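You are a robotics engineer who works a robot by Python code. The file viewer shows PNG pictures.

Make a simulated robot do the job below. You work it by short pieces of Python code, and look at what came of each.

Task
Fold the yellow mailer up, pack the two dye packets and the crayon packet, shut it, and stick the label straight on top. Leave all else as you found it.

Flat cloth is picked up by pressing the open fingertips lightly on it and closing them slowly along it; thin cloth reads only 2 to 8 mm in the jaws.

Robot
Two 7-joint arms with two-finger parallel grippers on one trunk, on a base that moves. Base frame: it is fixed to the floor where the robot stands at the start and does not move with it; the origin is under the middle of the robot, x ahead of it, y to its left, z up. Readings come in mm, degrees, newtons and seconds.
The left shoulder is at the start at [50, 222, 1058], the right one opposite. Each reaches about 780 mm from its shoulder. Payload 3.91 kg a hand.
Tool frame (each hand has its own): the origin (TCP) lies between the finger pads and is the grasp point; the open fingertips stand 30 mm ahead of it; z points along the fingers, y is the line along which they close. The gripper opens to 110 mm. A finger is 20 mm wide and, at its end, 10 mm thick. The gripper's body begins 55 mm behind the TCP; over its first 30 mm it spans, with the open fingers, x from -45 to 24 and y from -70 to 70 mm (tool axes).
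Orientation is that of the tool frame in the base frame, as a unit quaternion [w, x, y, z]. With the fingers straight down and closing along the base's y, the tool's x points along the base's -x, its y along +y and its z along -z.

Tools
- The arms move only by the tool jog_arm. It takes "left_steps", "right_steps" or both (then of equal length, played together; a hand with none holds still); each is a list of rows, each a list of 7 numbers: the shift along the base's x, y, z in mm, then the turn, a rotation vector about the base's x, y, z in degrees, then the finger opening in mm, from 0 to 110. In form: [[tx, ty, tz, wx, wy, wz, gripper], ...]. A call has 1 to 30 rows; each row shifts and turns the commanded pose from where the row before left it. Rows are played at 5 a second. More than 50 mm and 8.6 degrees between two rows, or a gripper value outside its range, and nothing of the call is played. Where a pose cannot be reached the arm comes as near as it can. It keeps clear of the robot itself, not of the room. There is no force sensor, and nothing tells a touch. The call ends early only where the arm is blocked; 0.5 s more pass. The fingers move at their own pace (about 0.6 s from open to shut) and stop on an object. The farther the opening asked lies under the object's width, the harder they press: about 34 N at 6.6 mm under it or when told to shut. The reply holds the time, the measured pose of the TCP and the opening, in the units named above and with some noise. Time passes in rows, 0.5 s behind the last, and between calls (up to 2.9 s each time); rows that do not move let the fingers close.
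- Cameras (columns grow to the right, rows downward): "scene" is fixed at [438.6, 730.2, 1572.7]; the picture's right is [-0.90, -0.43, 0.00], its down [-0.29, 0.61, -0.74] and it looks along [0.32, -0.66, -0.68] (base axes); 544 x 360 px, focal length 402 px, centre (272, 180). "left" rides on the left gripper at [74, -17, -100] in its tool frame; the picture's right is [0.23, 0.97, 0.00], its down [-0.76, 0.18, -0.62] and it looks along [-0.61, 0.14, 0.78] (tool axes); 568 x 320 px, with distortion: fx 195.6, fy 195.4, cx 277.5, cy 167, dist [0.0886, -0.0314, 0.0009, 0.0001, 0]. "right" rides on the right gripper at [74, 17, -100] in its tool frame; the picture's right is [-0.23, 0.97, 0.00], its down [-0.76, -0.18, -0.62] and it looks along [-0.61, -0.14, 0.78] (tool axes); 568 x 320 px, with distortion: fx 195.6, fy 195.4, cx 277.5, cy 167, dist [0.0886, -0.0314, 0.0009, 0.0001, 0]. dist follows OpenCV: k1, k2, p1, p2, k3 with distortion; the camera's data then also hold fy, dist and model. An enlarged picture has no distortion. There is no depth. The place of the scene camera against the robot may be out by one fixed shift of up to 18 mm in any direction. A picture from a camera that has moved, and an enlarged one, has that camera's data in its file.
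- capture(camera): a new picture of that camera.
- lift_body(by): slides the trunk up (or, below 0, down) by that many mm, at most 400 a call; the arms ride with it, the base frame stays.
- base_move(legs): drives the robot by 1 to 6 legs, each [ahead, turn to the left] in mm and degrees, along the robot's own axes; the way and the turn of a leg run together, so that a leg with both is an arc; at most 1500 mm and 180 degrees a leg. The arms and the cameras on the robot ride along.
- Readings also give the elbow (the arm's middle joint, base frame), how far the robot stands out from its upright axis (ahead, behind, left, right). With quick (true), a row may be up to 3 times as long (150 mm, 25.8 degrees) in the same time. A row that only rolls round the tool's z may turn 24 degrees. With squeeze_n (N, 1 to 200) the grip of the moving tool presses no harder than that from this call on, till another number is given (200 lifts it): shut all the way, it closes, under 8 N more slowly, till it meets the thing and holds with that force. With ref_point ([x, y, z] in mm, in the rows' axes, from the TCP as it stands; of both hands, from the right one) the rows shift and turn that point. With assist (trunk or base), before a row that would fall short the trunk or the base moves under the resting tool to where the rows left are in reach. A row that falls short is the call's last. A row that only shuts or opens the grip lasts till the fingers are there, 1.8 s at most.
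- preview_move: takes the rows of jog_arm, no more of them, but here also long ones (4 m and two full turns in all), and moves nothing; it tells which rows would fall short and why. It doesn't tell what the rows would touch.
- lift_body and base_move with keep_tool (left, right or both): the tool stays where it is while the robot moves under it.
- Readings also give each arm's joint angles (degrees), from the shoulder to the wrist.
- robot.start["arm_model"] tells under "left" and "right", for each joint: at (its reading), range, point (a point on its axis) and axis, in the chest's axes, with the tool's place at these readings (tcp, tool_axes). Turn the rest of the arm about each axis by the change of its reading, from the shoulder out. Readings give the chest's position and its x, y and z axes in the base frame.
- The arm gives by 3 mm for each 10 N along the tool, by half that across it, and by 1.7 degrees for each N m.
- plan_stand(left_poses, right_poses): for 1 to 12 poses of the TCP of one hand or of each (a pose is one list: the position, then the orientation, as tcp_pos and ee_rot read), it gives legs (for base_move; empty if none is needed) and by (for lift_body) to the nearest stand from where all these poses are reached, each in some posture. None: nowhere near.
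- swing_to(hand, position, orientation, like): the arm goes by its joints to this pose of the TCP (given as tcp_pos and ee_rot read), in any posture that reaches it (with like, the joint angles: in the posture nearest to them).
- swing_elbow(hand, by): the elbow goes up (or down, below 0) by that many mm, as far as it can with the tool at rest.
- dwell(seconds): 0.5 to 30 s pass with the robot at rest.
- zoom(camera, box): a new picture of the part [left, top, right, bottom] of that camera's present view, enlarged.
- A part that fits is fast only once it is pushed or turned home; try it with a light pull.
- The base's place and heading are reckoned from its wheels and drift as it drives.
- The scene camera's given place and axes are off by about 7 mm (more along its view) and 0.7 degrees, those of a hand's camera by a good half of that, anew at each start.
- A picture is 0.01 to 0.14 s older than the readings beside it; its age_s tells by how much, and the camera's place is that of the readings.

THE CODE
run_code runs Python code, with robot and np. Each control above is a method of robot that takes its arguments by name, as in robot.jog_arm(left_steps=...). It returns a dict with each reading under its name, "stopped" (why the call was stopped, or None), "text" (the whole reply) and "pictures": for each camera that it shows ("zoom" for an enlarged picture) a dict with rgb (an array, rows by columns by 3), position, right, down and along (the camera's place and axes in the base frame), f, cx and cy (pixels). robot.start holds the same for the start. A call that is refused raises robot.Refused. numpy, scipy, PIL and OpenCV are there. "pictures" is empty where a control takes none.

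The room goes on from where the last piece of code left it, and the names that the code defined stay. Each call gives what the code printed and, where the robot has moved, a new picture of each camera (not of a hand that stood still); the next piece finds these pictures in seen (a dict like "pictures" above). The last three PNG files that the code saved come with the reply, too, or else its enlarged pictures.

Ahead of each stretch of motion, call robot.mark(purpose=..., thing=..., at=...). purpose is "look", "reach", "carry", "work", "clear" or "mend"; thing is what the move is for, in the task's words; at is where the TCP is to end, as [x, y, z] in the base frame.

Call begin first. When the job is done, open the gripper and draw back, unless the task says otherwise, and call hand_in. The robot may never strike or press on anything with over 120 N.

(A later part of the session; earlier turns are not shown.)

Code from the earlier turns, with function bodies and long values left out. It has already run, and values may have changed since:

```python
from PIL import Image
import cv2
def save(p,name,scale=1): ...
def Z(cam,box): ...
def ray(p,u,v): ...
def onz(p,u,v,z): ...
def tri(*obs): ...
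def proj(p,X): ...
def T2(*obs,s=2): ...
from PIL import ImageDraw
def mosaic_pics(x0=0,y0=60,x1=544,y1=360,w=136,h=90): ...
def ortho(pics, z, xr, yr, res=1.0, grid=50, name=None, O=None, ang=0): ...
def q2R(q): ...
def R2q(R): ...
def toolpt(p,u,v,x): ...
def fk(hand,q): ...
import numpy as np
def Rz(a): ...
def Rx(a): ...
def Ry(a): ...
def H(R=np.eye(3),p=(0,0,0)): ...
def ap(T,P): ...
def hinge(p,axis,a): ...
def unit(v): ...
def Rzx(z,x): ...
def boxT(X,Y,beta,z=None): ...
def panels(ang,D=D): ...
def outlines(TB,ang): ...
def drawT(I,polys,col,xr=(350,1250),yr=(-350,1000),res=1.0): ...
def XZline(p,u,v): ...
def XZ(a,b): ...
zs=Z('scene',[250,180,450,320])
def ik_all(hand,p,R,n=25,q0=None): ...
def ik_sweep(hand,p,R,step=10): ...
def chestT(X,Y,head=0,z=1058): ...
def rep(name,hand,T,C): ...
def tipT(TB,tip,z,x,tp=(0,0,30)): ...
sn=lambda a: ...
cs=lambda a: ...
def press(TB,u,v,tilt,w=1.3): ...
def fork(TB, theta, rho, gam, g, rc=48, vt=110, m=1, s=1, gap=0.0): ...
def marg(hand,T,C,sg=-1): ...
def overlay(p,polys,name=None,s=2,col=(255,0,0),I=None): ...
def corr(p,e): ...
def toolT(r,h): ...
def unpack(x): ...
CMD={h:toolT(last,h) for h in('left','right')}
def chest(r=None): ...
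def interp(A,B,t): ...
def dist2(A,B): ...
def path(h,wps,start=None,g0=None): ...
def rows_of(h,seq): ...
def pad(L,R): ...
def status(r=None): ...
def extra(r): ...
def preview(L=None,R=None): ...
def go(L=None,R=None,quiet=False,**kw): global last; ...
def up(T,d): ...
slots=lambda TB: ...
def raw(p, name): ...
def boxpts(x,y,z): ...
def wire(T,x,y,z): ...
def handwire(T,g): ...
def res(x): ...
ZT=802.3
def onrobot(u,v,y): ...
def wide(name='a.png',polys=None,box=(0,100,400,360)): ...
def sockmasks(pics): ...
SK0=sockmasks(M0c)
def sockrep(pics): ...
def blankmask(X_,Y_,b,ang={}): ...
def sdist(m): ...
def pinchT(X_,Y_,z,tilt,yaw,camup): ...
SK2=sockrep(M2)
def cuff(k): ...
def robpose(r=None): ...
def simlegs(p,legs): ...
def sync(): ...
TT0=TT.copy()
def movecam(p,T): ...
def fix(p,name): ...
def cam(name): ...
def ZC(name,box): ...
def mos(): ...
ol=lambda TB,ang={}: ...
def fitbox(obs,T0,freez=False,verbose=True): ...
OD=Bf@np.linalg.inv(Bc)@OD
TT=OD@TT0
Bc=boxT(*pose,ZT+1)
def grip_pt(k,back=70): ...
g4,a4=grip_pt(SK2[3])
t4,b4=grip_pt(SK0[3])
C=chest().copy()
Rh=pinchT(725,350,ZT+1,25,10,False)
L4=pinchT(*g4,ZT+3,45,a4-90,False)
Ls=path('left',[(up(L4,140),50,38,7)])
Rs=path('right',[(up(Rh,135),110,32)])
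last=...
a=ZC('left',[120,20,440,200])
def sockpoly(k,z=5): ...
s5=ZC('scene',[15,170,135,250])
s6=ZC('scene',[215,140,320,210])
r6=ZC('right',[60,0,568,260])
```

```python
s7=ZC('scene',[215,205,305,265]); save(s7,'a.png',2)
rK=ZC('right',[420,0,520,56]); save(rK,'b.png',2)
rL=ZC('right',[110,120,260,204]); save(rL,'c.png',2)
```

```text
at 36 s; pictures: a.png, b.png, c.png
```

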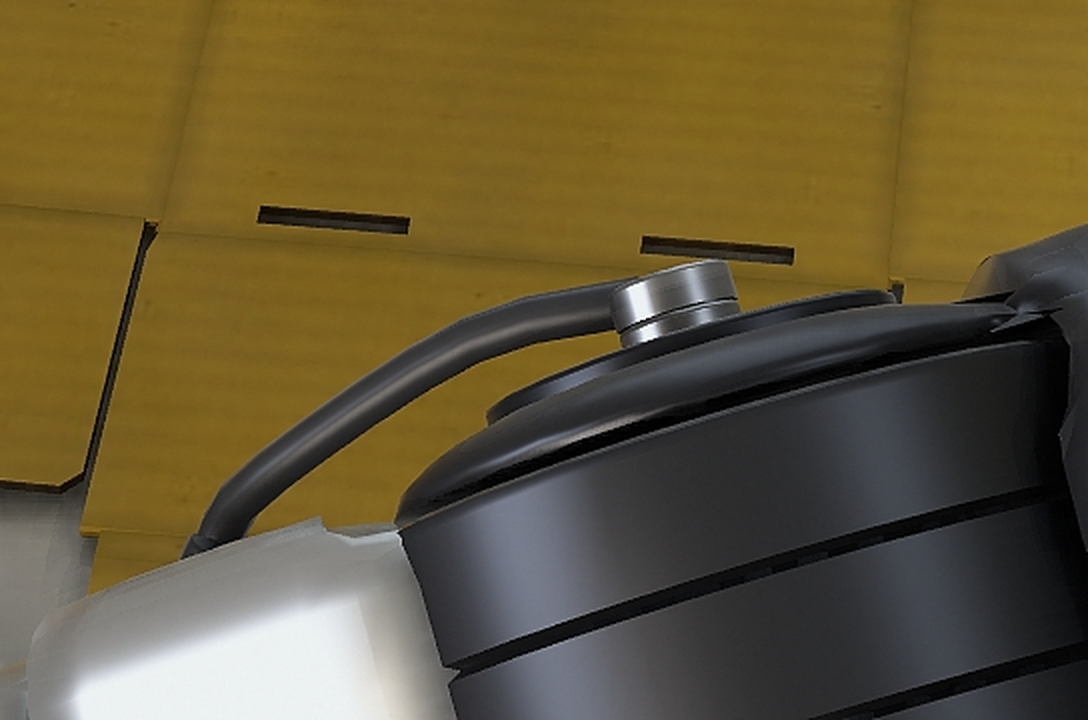

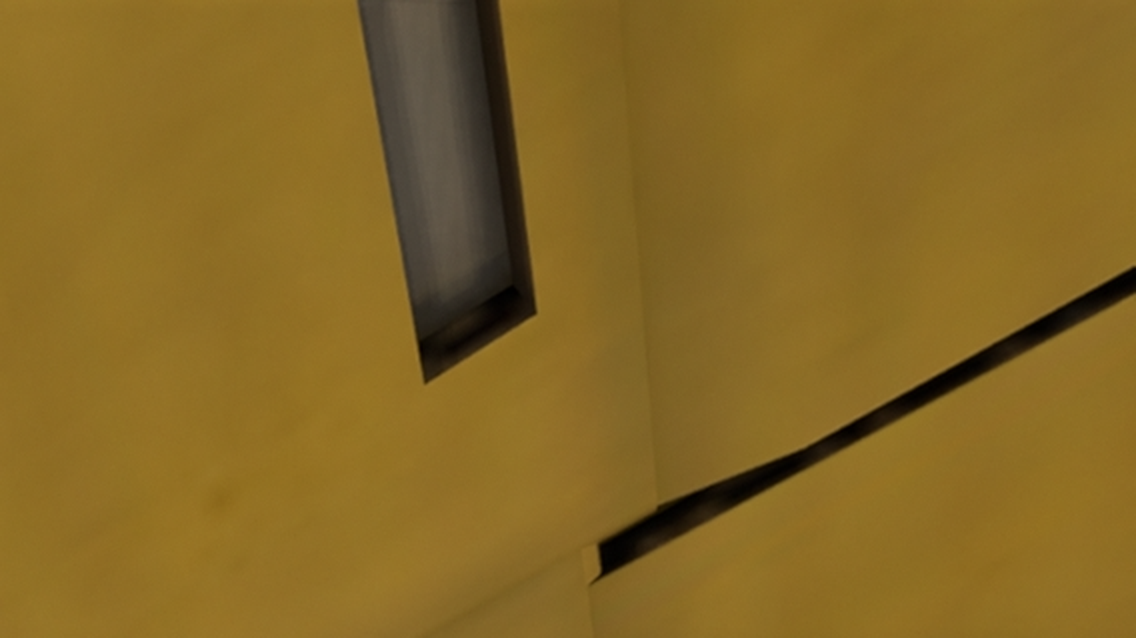

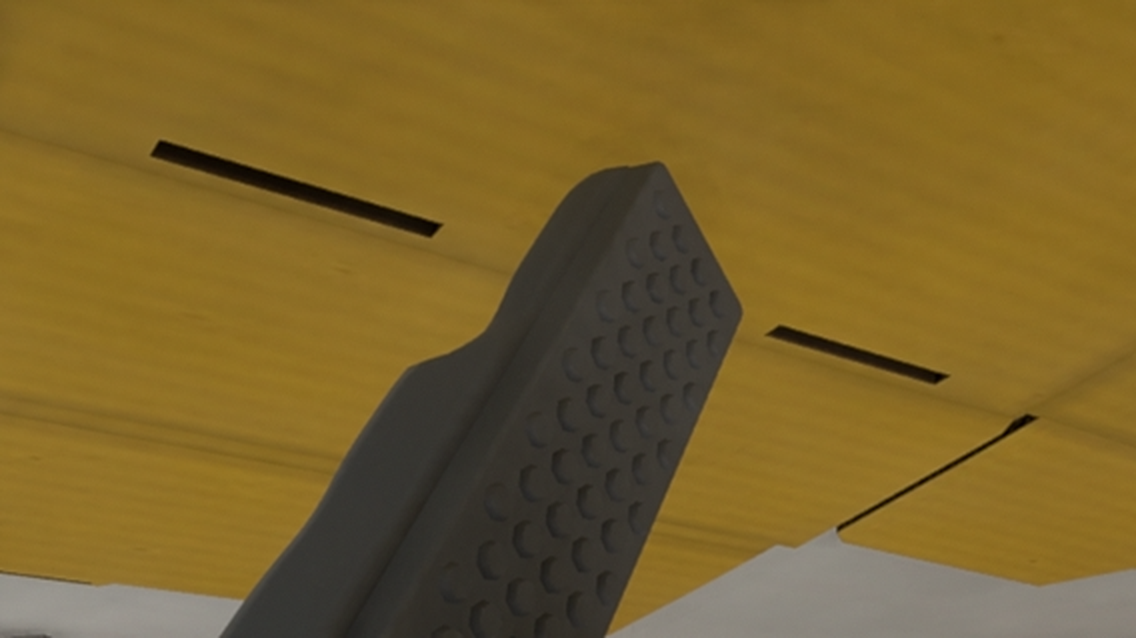

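```python
so=[(s7,259,215,(56.3,111.5,1)),(s7,409,225,(24.5,111.5,1)),(s7,641,245,(-24.5,111.5,1)),(s7,793,256,(-56.3,111.5,1)),(s6,351,260,(56.3,-111.5,1))]
Bs=fitbox(so,Bc)
ho=[(rK,481,348,(56.3,111.5,1)),(r6,841,21,(24.5,111.5,1)),(rL,155,148,(-56.3,-111.5,1)),(rL,438,231,(-24.5,-111.5,1)),(rL,772,330,(24.5,-111.5,1)),(rL,943,380,(56.3,-111.5,1))]
Bh=fitbox(ho,Bc,True)
dO=Bh@np.linalg.inv(Bs); print(dO[:3,3],np.degrees(np.arctan2(dO[1,0],dO[0,0])))
overlay(movecam(s6,dO),handwire(toolT(last,'right'),110)+ol(Bh),'a.png')
overlay(a,[ap(dO,sockpoly(k)) for k in SK2],'b.png');
```

```text
fit [ 7.4 -0.6 -0.7  0. ] cost 0.0 max 0.2
fit [-0.6  1.7  0.2 -1. ] cost 0.3 max 0.4
[ -7.3 -14.3  -1. ] 0.9659487626156198
at 36 s; pictures: a.png, b.png
```

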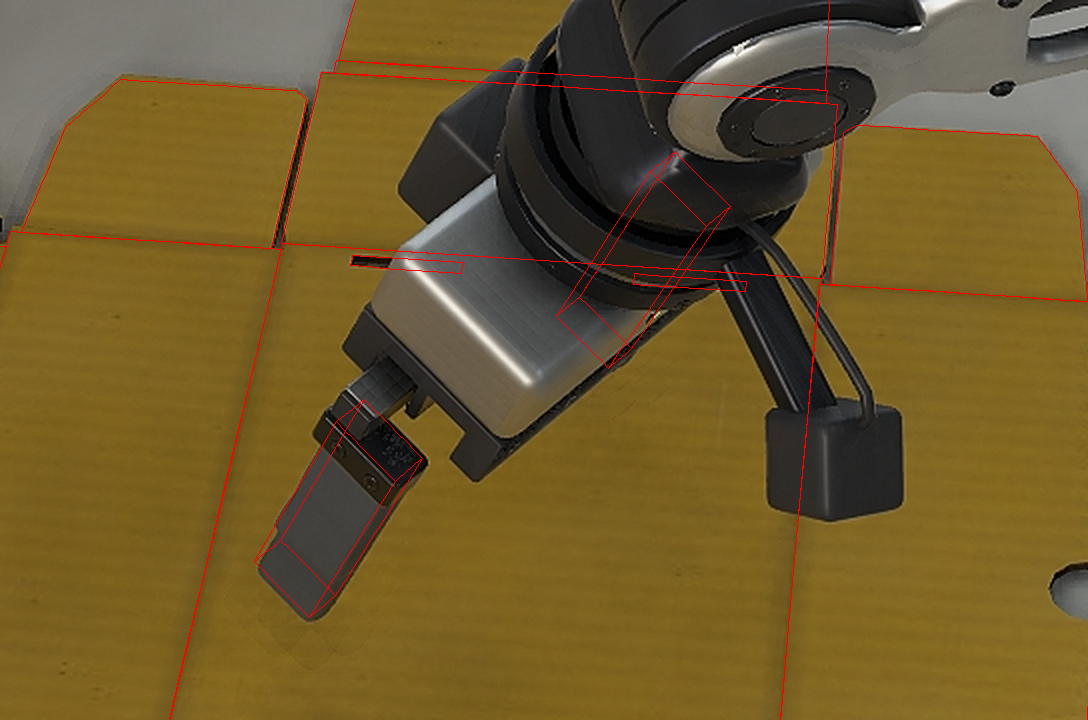

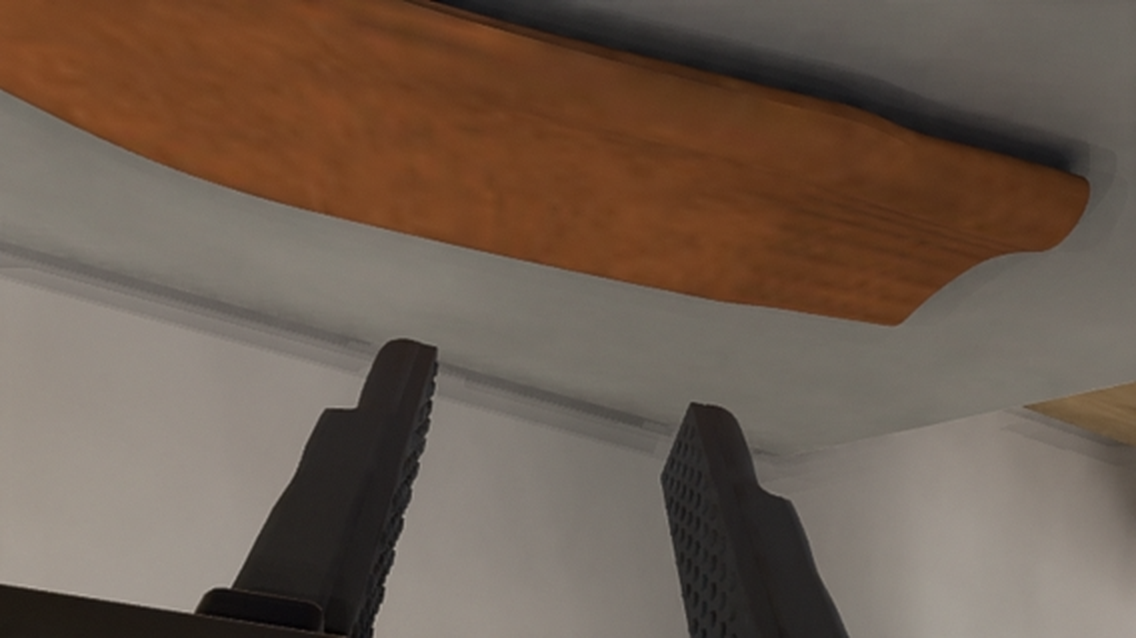

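```python
OD=dO@OD; TT=OD@TT0; TTi=np.linalg.inv(TT); Bc=Bh
def bpose(B): Q=TTi@B; return np.array([Q[0,3],Q[1,3],np.degrees(np.arctan2(Q[1,0],Q[0,0])),Q[2,3]])
print(bpose(Bc))
def overlay(p,polys,name=None,s=2,col=(255,0,0),I=None):
    if I is None: I=Image.fromarray(p['rgb'].astype(np.uint8)).resize((p['rgb'].shape[1]*s,p['rgb'].shape[0]*s),Image.LANCZOS)
    d=ImageDraw.Draw(I)
    for P in polys:
        P=np.asarray(P,float);Q=np.concatenate([np.linspace(P[i],P[(i+1)%len(P)],10) for i in range(len(P))])
        q=Q-p['position'];dep=q@p['along'];ok=dep>0.45*np.linalg.norm(q,axis=1)
        uv=proj(p,Q)*s
        for i in range(len(Q)-1):
            if ok[i] and ok[i+1]: d.line([tuple(uv[i]),tuple(uv[i+1])],fill=col)
    if name: I.save(name)
    return I
overlay(a,[sockpoly(k) for k in SK2],'b.png')
g4=g4+np.array([-4,0])
L4=pinchT(*g4,ZT+3,45,a4-90,False); Rh=pinchT(725,350,ZT+1-4.5,25,10,False)
go(path('left',[(up(L4,8),50,12),(L4,50,4)]),path('right',[(up(Rh,8),110,12),(Rh,110,4)]))
c=ZC('left',[160,50,400,185]);save(c,'a.png',2)
```

```text
[725.1 351.9  42.5 803.3]
>> left joints allow a turn about the tool's z of: [220.0, -280.0]
>> right joints allow a turn about the tool's z of: [160.0, -230.0]
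left tcp [1191.9  366.   833.1] err [-0.2  1.5  0.5] rot err [ 0.  -0.2  0. ] grip 50.1 q [22.6, 53.9, -3.8, 73.6, 31.7, -58.6, 27.7]
right tcp [798.1  55.1 834. ] err [-2.3  3.7  4.8] rot err [-0.2 -0.6 -0.2] grip 109.8 q [84.4, 1.9, -98.9, 85.0, 63.4, -65.6, 58.0]
t 37.7 chest [390.3, 305.0, 1086.5] stopped None
at 38 s; pictures: scene, right, left, b.png, a.png
```

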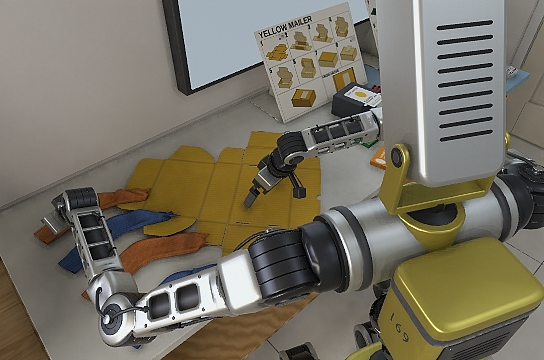

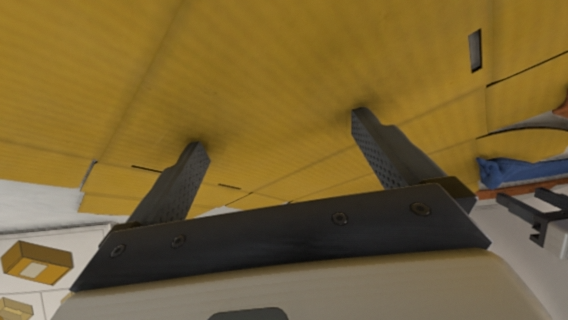

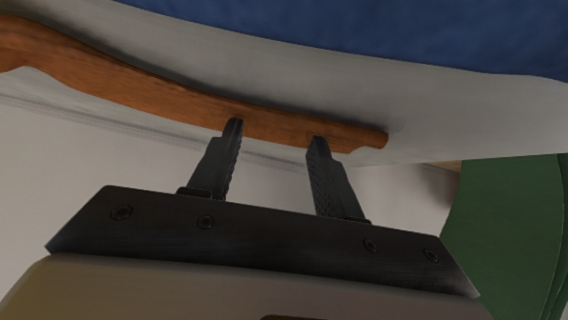

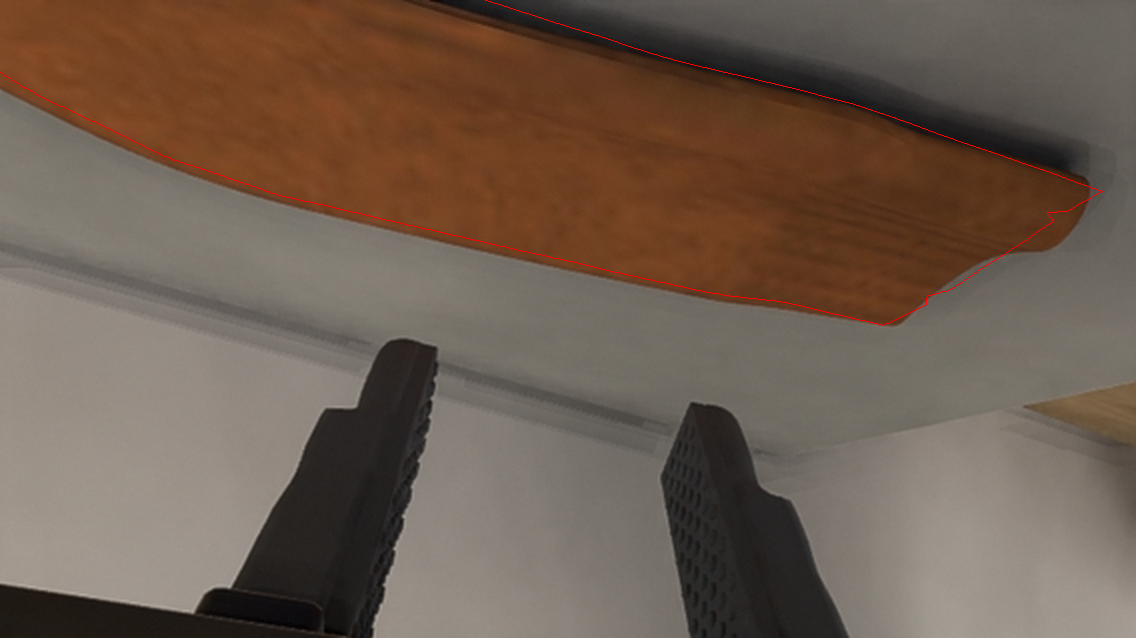

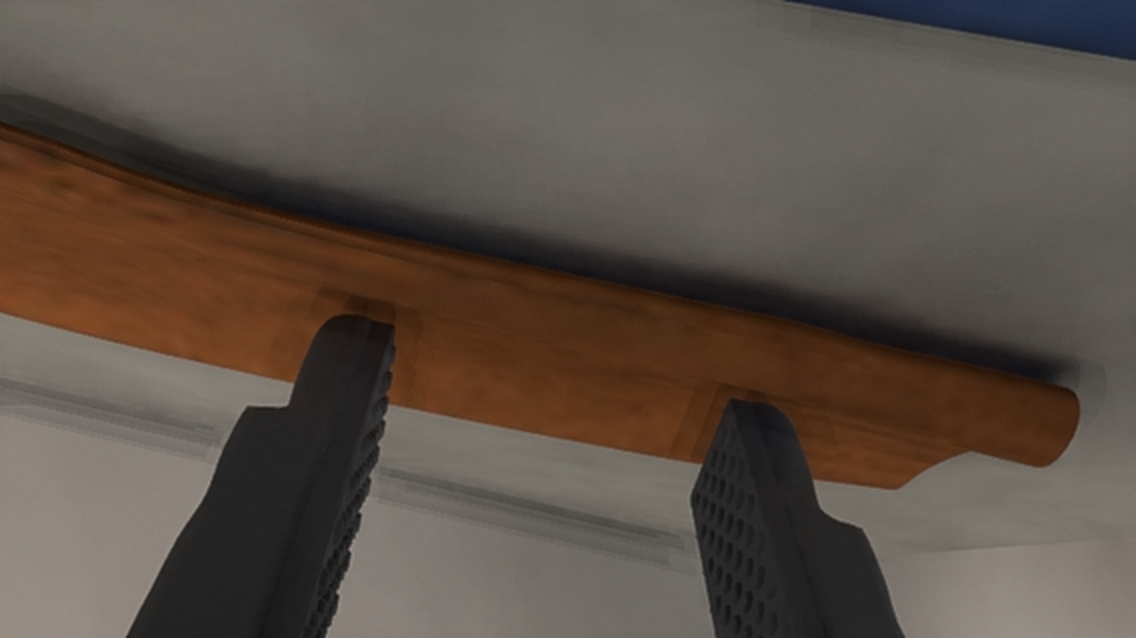

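```python
L4=up(L4,-2.2)
go(path('left',[(L4,50,4)]+[(None,g,5) for g in (44,37,30,23,16,9,3,0,0)]),squeeze_n=30)
c=ZC('left',[160,50,400,185]);save(c,'a.png',2)
```

```text
>> left joints allow a turn about the tool's z of: [220.0, -280.0]
left tcp [1191.8  365.9  830.3] err [-0.3  1.4 -0.1] rot err [-0.1 -0.3 -0. ] grip 2.9 q [22.6, 53.6, -3.8, 73.1, 31.6, -58.1, 27.5]
right tcp [798.   55.1 834. ] err [-2.4  3.7  4.8] rot err [-0.2 -0.6 -0.2] grip 109.8 q [84.4, 1.9, -98.9, 85.0, 63.4, -65.6, 58.0]
t 41.7 chest [390.2, 304.9, 1086.4] stopped None
at 42 s; pictures: scene, left, a.png
```

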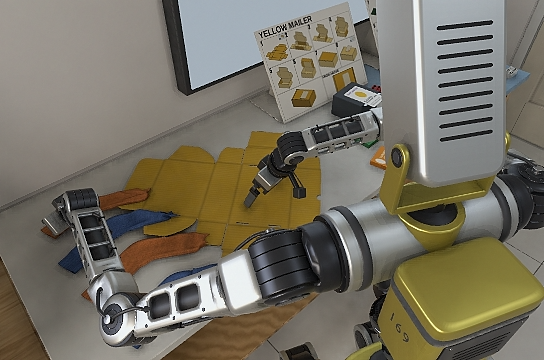

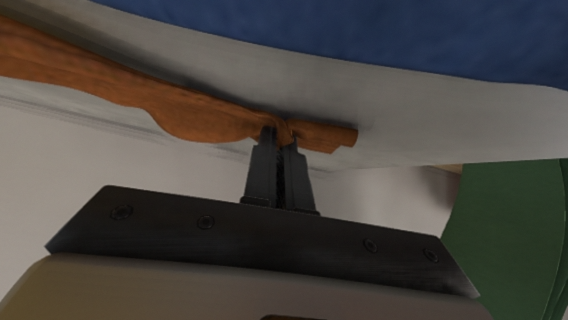

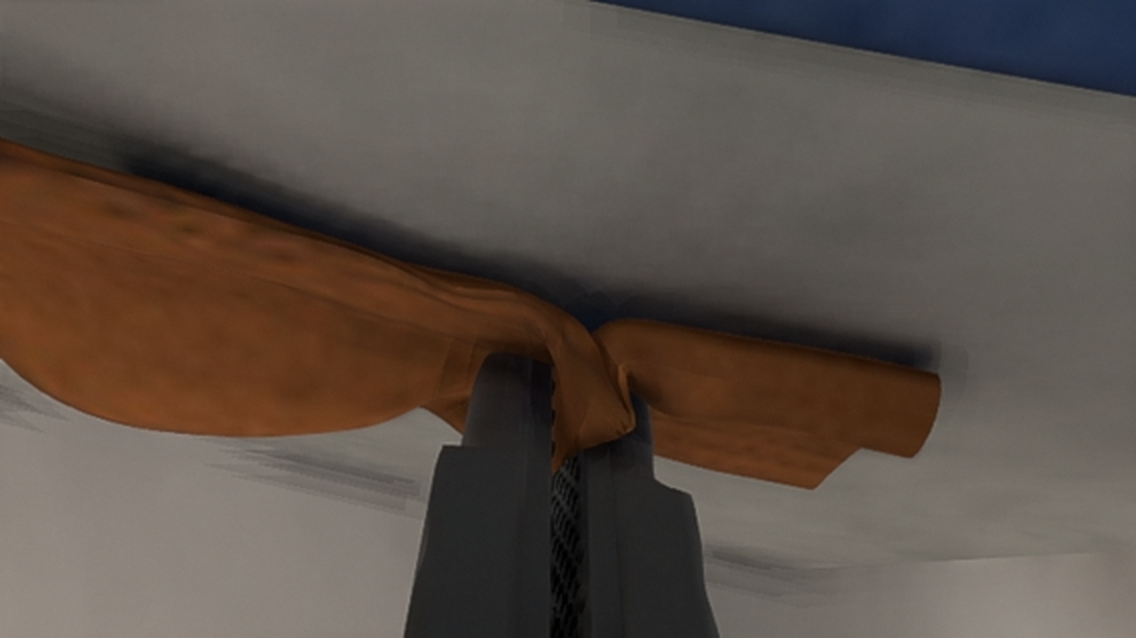

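```python
L4t=pinchT(*(t4+[-4,10]),ZT+7,45,b4-90,False)
robot.mark(purpose='mend',thing='far orange sock',at=L4t[:3,3].tolist())
Ls=path('left',[(up(L4,6),0,4),(L4t,0,7)]);preview(Ls)
go(Ls)
p=wide('a.png',[sockpoly(SK0[3])]+ol(Bc),(0,140,240,300))
```

```text
preview 14 rows: every row is in reach
>> left joints allow a turn about the tool's z of: [220.0, -190.0]
left tcp [1256.7  407.6  836.8] err [-2.2 -2.9  0.2] rot err [-0.3  0.5 -0.4] grip 2.9 q [44.1, 48.8, -9.1, 45.9, 21.6, -55.1, 27.4]
right tcp [799.6  57.4 834.3] err [-0.8  6.   5.1] rot err [-0.1 -0.8  0.3] grip 109.4 q [84.4, 1.6, -98.9, 84.9, 63.2, -65.2, 57.8]
t 44.9 chest [390.2, 304.7, 1086.4] stopped None
at 45 s; pictures: scene, left, a.png
```

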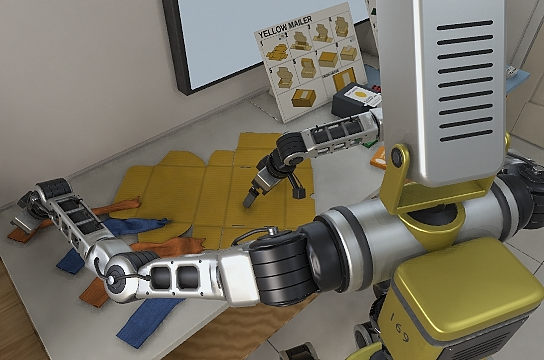

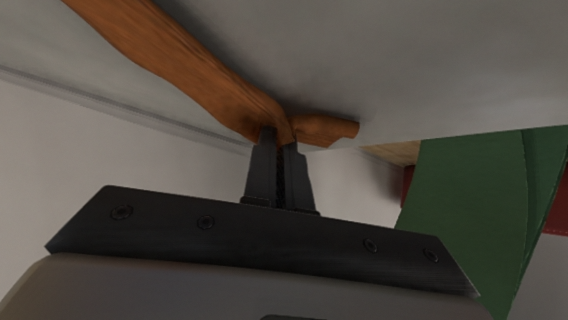

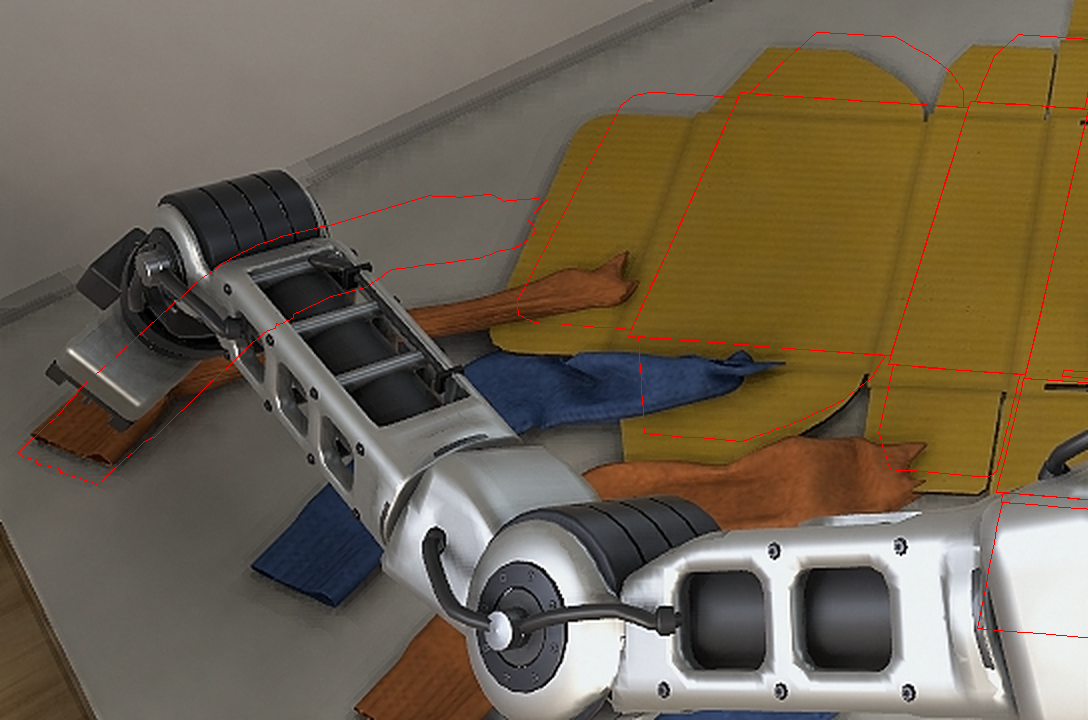

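```python
a=ZC('scene',[95,185,175,240]); save(a,'a.png',2)
b=ZC('right',[450,110,568,215]); Image.fromarray(b['rgb']).resize((1136,638),Image.LANCZOS).rotate(180).save('b.png')
b2=cam('right'); save(b2,'c.png',2)
```

```text
at 49 s; pictures: a.png, b.png, c.png
```

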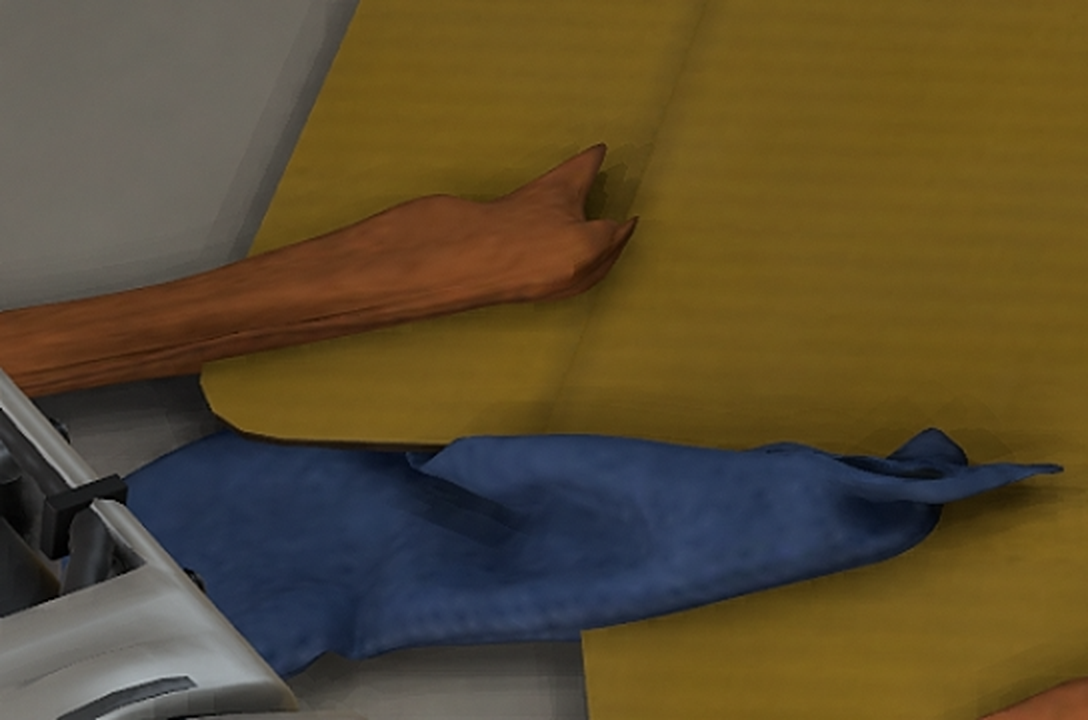

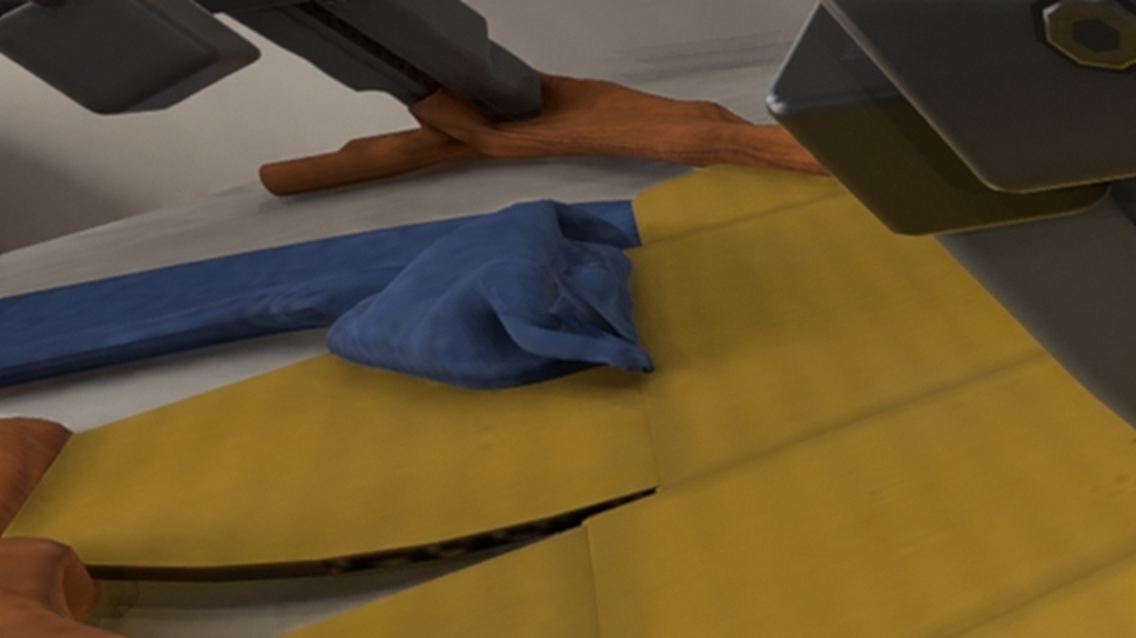

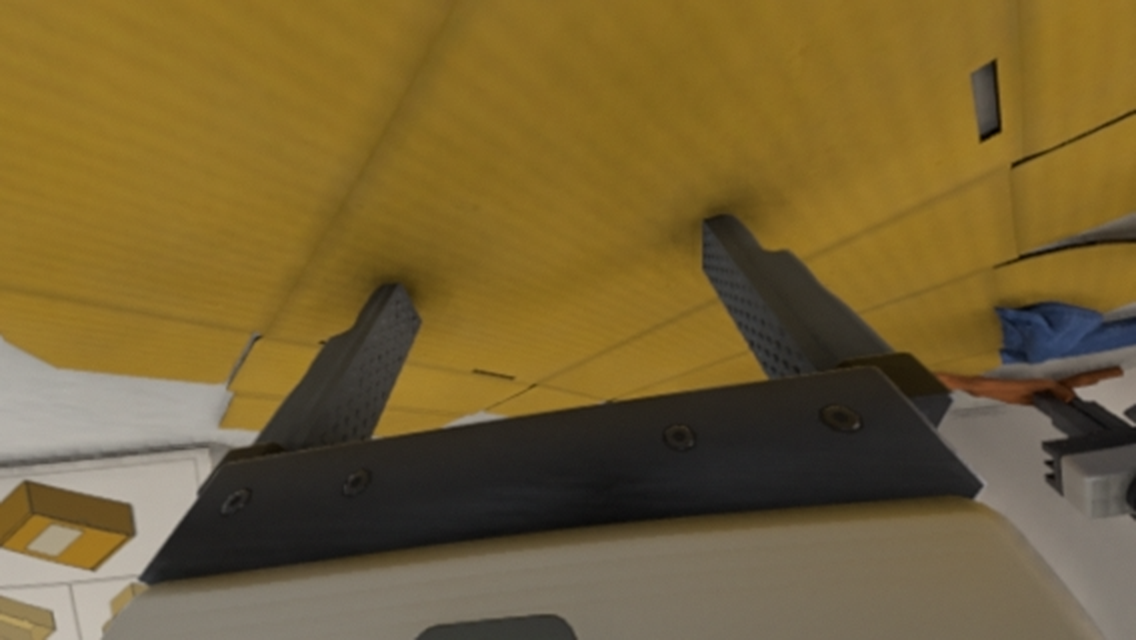

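```python
M3=mos()
def darkslots(pics,B,z=1,rad=14):
    # find slot centres near where B puts them
    out=[]
    for m in(1,-1):
        for s_ in(1,-1):
            c=np.array([m*40.4,s_*111.5]);g=np.stack(np.meshgrid(np.arange(-40,40,.5),np.arange(-rad*2,rad*2,.5),indexing='ij'),-1)+c
            out.append((m,s_))
    return out
ortho(M3,ZT+2,(450,1200),(0,1000),0.8,50,'a.png',O=ap(TT,(0,0,0))[:2],ang=np.degrees(np.arctan2(TT[1,0],TT[0,0])))
def tang(): return np.degrees(np.arctan2(TT[1,0],TT[0,0]))
def orthoT(pics,z,xr,yr,res,grid,name): return ortho(pics,z+TT[2,3],xr,yr,res,grid,name,O=TT[:2,3],ang=tang())
def orthoB(pics,B,w,xr,yr,res,grid,name): return ortho(pics,B[2,3]+w,xr,yr,res,grid,name,O=B[:2,3],ang=np.degrees(np.arctan2(B[1,0],B[0,0])))
status(robot.capture(camera='left') if False else last)
```

```text
left tcp [1256.7  407.6  836.8] err [-2.2 -2.9  0.2] rot err [-0.3  0.5 -0.4] grip 2.9 q [44.1, 48.8, -9.1, 45.9, 21.6, -55.1, 27.4]
right tcp [799.6  57.4 834.3] err [-0.8  6.   5.1] rot err [-0.1 -0.8  0.3] grip 109.4 q [84.4, 1.6, -98.9, 84.9, 63.2, -65.2, 57.8]
t 44.9 chest [390.2, 304.7, 1086.4] stopped None
at 49 s; pictures: a.png
```

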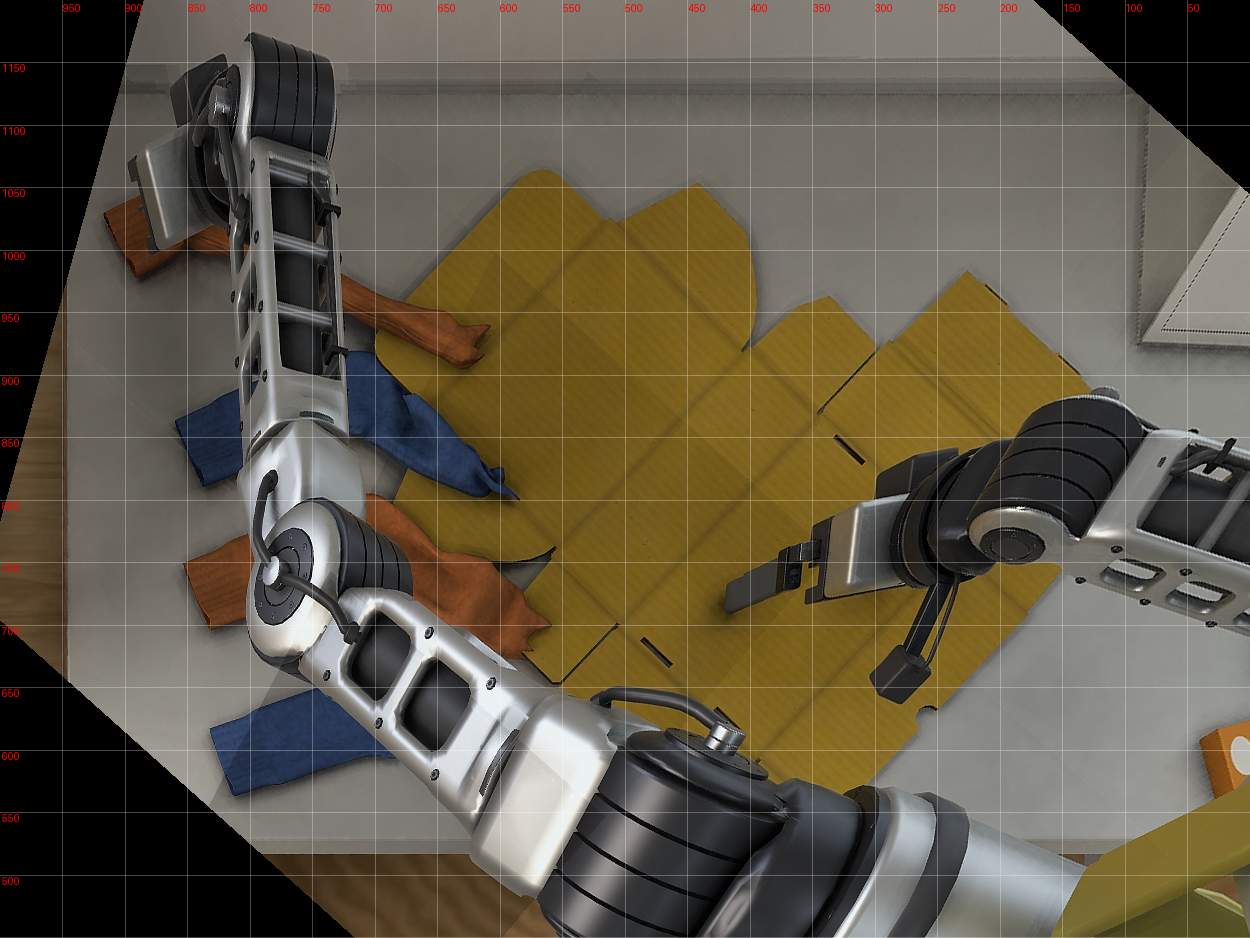

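```python
Bc=boxT(731.5,368.2,46.7,ZT+1)
print(robpose())
def best(hand,T,C):
    Tl=np.linalg.inv(C)@T; o=[k for k in ik_sweep(hand,Tl[:3,3],Tl[:3,:3]) if k[1][5]<0]
    if not o: return None
    b_=max(o,key=lambda k:min(k[0],25)+k[2][2]/100); return int(b_[0]),int(b_[1][3])
def bt(u,v,B=None): return ap(TTi,ap(Bc if B is None else B,(u,v,0)))[:2]
print(bt(355,-10))
for st in[(272,425,13,1085),(272,425,13,1030),(272,430,18,1030),(275,430,18,1085)]:
    C=chestT(*st)
    print(st,[best('right',pinchT(*bt(355,-10),ZT-4,48,y,False),C) for y in(33,45,55)],
      [best('left',pinchT(*p,t,y,False),C) for p,t,y in(((930,760,ZT+110),55,5),((930,660,ZT+320),60,0),((1005,850,ZT+45),65,20),((595,760,ZT),0,17),((880,850,ZT),40,25))])
```

```text
(np.float64(245.7435126410829), np.float64(427.89602223409935), np.float64(-22.61635852506583))
[982.2 619.7]
(272, 425, 13, 1085) [None, None, None] [(34, 72), (34, 71), (20, 22), (31, 112), (31, 63)]
(272, 425, 13, 1030) [(16, 26), (16, 20), None] [(34, 73), (26, 63), (25, 33), (29, 114), (31, 66)]
(272, 430, 18, 1030) [(26, 44), (30, 42), (29, 34)] [(29, 65), (31, 55), None, (26, 109), (25, 59)]
(275, 430, 18, 1085) [(24, 39), (28, 36), (25, 27)] [(29, 66), (30, 65), None, (26, 109), (25, 56)]
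at 49 s; pictures: none, as the robot has not moved
```

```python
zs_=fix(zs,'scene'); foot=onz(zs_,715/2,508/2,0); o,d=ray(zs_,808/2,214/2); t=np.linalg.lstsq(d[:2,None],(foot-o)[:2],rcond=None)[0][0]; print('shelf corner',ap(TTi,o+d*t),'leg',ap(TTi,foot))
Lsl=pinchT(935,765,ZT+105,55,8,False)
Rmid=pinchT(835,450,ZT+55,45,40,False)
Ls=path('left',[(Lsl,0,14)]); Rs=path('right',[(None,110,9)]*4+[(up(CMD['right'],30),80,15),(Rmid,0,25)])
preview(Ls,Rs)
robot.mark(purpose='mend',thing='far orange sock',at=Lsl[:3,3].tolist())
go(Ls,Rs)
p=wide('a.png',ol(Bc),(0,120,300,320))
```

```text
shelf corner [ 568.9 -213.6  391.7] leg [ 566.2 -214.7    1. ]
preview 12 rows: every row is in reach
>> left joints allow a turn about the tool's z of: [230.0, -320.0]
>> right joints allow a turn about the tool's z of: [180.0, -180.0]
left tcp [1138.8  359.5  930.8] err [ 1.2  0.  -0.9] rot err [0.2 0.1 0.2] grip 2.9 q [5.2, 62.3, 11.2, 99.6, 33.0, -63.8, 36.3]
right tcp [928.1  99.8 883.6] err [-2.1  2.7 -1. ] rot err [ 0.2 -0.2 -0. ] grip 0.2 q [80.2, -11.7, -89.2, 55.3, 75.8, -41.8, 6.9]
t 52.1 chest [389.9, 304.7, 1085.3] stopped None
at 52 s; pictures: scene, right, left, a.png
```

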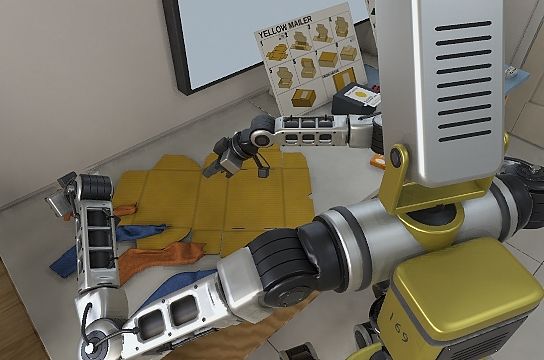

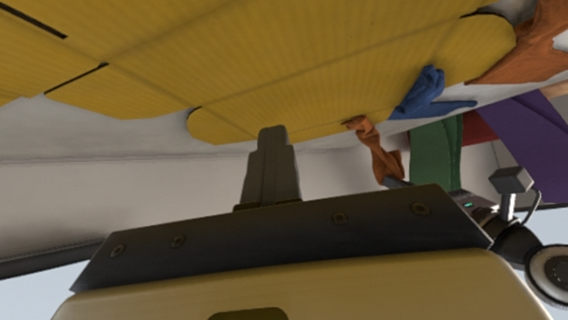

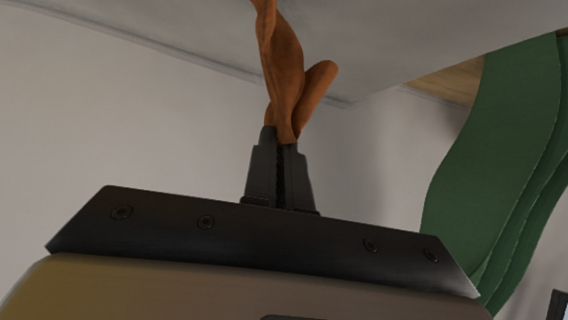

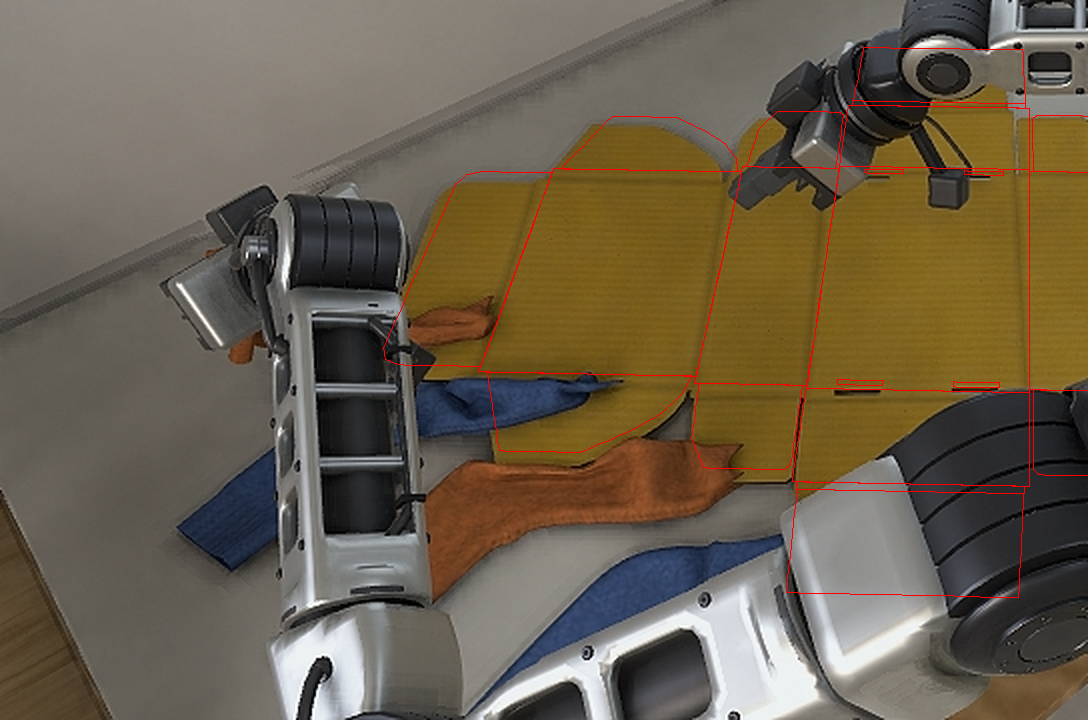

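```python
last=robot.base_move(legs=[[0,39.0],[30,0]],keep_tool='both'); extra(last); status(); print(robpose())
if not last['stopped']:
    last=robot.lift_body(by=-45,keep_tool='both'); extra(last); status()
a=ZC('scene',[100,140,310,280]); b=ZC('right',[0,0,568,200])
overlay(a,ol(Bc)+handwire(toolT(last,'right'),0),'a.png'); overlay(b,ol(Bc),'b.png');
```

```text
>> stopped in leg 2: the robot was blocked (the scanner: something stands in the base's way); the commanded pose is now the measured one
left tcp [1139.2  359.   931.6] err [ 1.6 -0.5 -0.1] rot err [ 0.1  0.2 -0. ] grip 2.9 q [59.8, 11.8, -34.7, 63.4, 20.8, -59.0, 19.8]
right tcp [928.5  98.4 883. ] err [-1.7  1.3 -1.6] rot err [ 0.  -0.3 -0.1] grip 0.2 q [82.0, 49.1, -93.2, 108.7, 48.4, -48.9, 50.6]
t 63.7 chest [410.1, 302.6, 1084.9] stopped stopped in leg 2: the robot was blocked (the scanner: something stands in the base's way); the commanded pose is now the measured one
(np.float64(264.95020097827495), np.float64(433.51056790743496), np.float64(15.559104753163952))
at 64 s; pictures: scene, a.png, b.png
```

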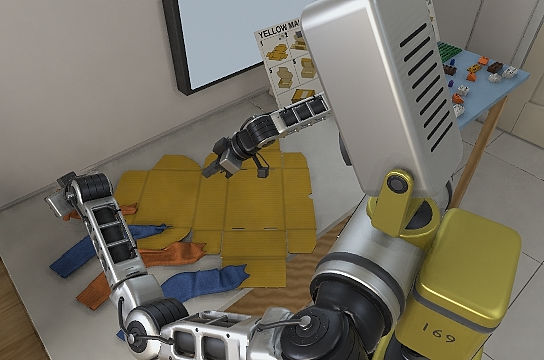

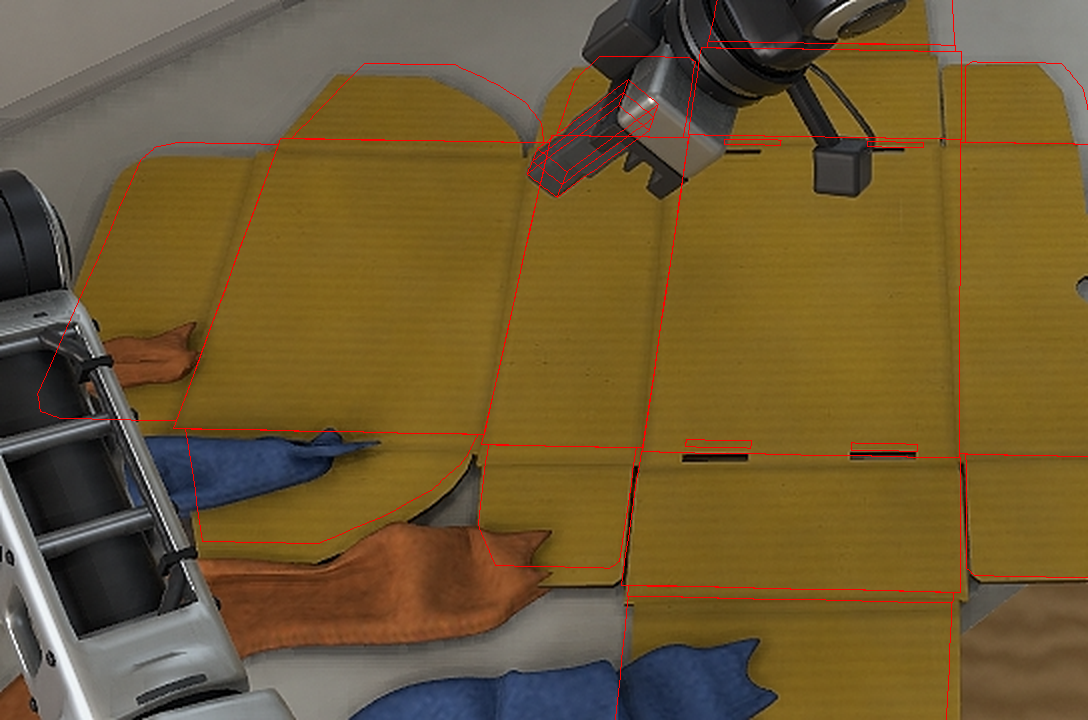

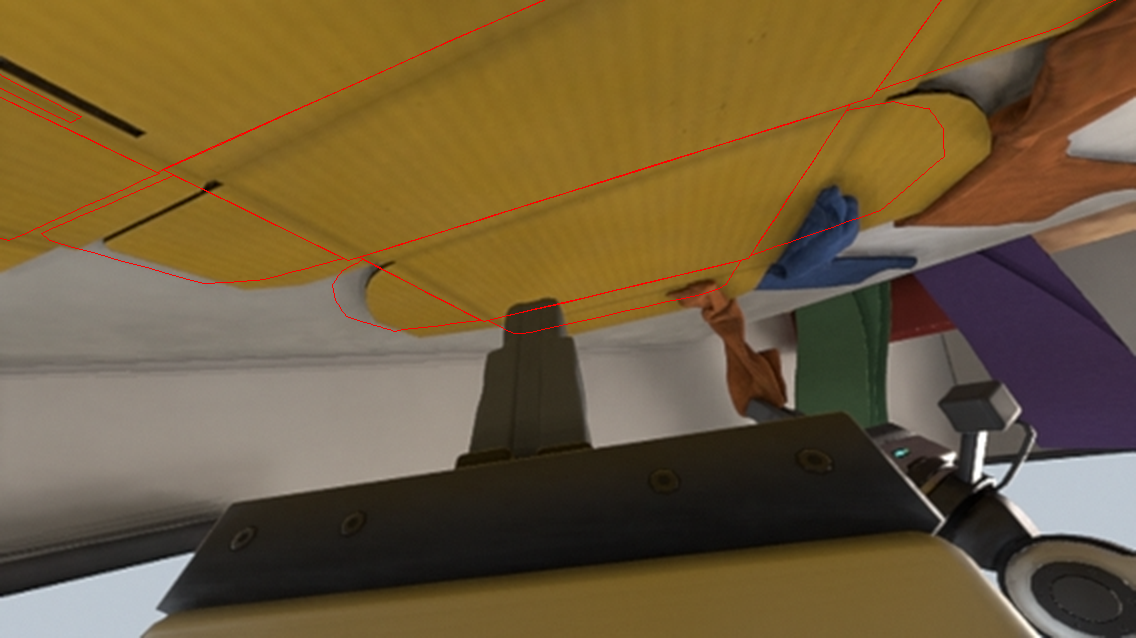

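```python
sync()
Bc=fitbox([(a,683,458,(56.3,111.5,1)),(a,748,458,(24.5,111.5,1)),(a,850,455,(-24.5,111.5,1)),(a,915,455,(-56.3,111.5,1)),(a,761,152,(24.5,-111.5,1)),(a,905,149,(-56.3,-111.5,1))],Bc)
print(bpose(Bc),bt(352,-8))
for zc in(1085,1040,1010):
    C=chest().copy();C[2,3]=zc
    print(zc,[best('right',pinchT(*bt(352,-8),ZT-4,t,y,False),C) for t,y in((48,35),(48,45),(51,40))],
      [best('left',pinchT(*p,t,y,False),C) for p,t,y in(((930,660,ZT+320),60,0),((1000,850,ZT+45),65,20),((595,760,ZT),0,17),((880,850,ZT),40,25))])
```

```text
fit [5.7 6.9 2.5 0. ] cost 0.1 max 0.3
[730.3 377.1  49.2 803.3] [966.3 638.4]
1085 [(18, 28), (19, 24), (22, 32)] [(28, 65), None, (24, 109), (35, 57)]
1040 [(22, 36), (23, 33), (25, 40)] [(30, 58), (18, 20), (33, 110), (34, 60)]
1010 [(23, 39), (25, 36), (26, 43)] [(31, 52), (24, 26), (32, 110), (34, 61)]
at 64 s; pictures: none, as the robot has not moved
```

```python
last=robot.lift_body(by=-45,keep_tool='both'); extra(last); status()
Rh=pinchT(*bt(352,-10),ZT+1-7,47,42,False)
Lp=pinchT(*bt(375,70),ZT+165,58,5,False); print(bt(375,70))
Rs=path('right',[(up(Rh,30),0,30),(up(Rh,10),0,10),(Rh,0,5)])
Ls=path('left',[(None,0,9)]*5+[(Lp,0,16)])
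preview(Ls,Rs)
robot.mark(purpose='mend',thing='far orange sock',at=Lp[:3,3].tolist())
go(Ls,Rs)
a=ZC('scene',[60,140,210,240]);save(a,'a.png',2)
b=ZC('right',[250,60,568,240]);Image.fromarray(b['rgb']).resize((1136,638),Image.LANCZOS).rotate(180).save('b.png')
```

```text
left tcp [1139.7  358.6  931.7] err [ 0.5 -0.4  0.1] rot err [0. 0. 0.] grip 2.9 q [64.3, 11.6, -33.8, 64.2, 22.5, -64.2, 19.0]
right tcp [928.6  98.2 883.5] err [ 0.1 -0.2  0.5] rot err [0. 0. 0.] grip 0.2 q [87.7, 49.8, -91.5, 110.1, 55.7, -52.8, 47.7]
t 68.6 chest [409.3, 302.3, 1040.7] stopped None
[922.2 706.8]
preview 12 rows: every row is in reach
>> left joints allow a turn about the tool's z of: [230.0, -150.0]
>> right joints allow a turn about the tool's z of: [160.0, -180.0]
left tcp [1100.   312.4  991.1] err [-2.7  0.6  0.4] rot err [-0.  -0.  -0.2] grip 2.9 q [66.0, 9.0, -34.4, 74.2, 20.8, -72.1, 22.7]
right tcp [1123.3  220.5  831.8] err [-0.1  1.6  8.7] rot err [ 0.3 -0.8  0.2] grip 0.2 q [80.4, -0.7, -85.9, 32.1, 73.3, -36.7, 10.7]
t 71.7 chest [408.1, 302.3, 1039.6] stopped None
at 72 s; pictures: scene, right, left, a.png, b.png
```

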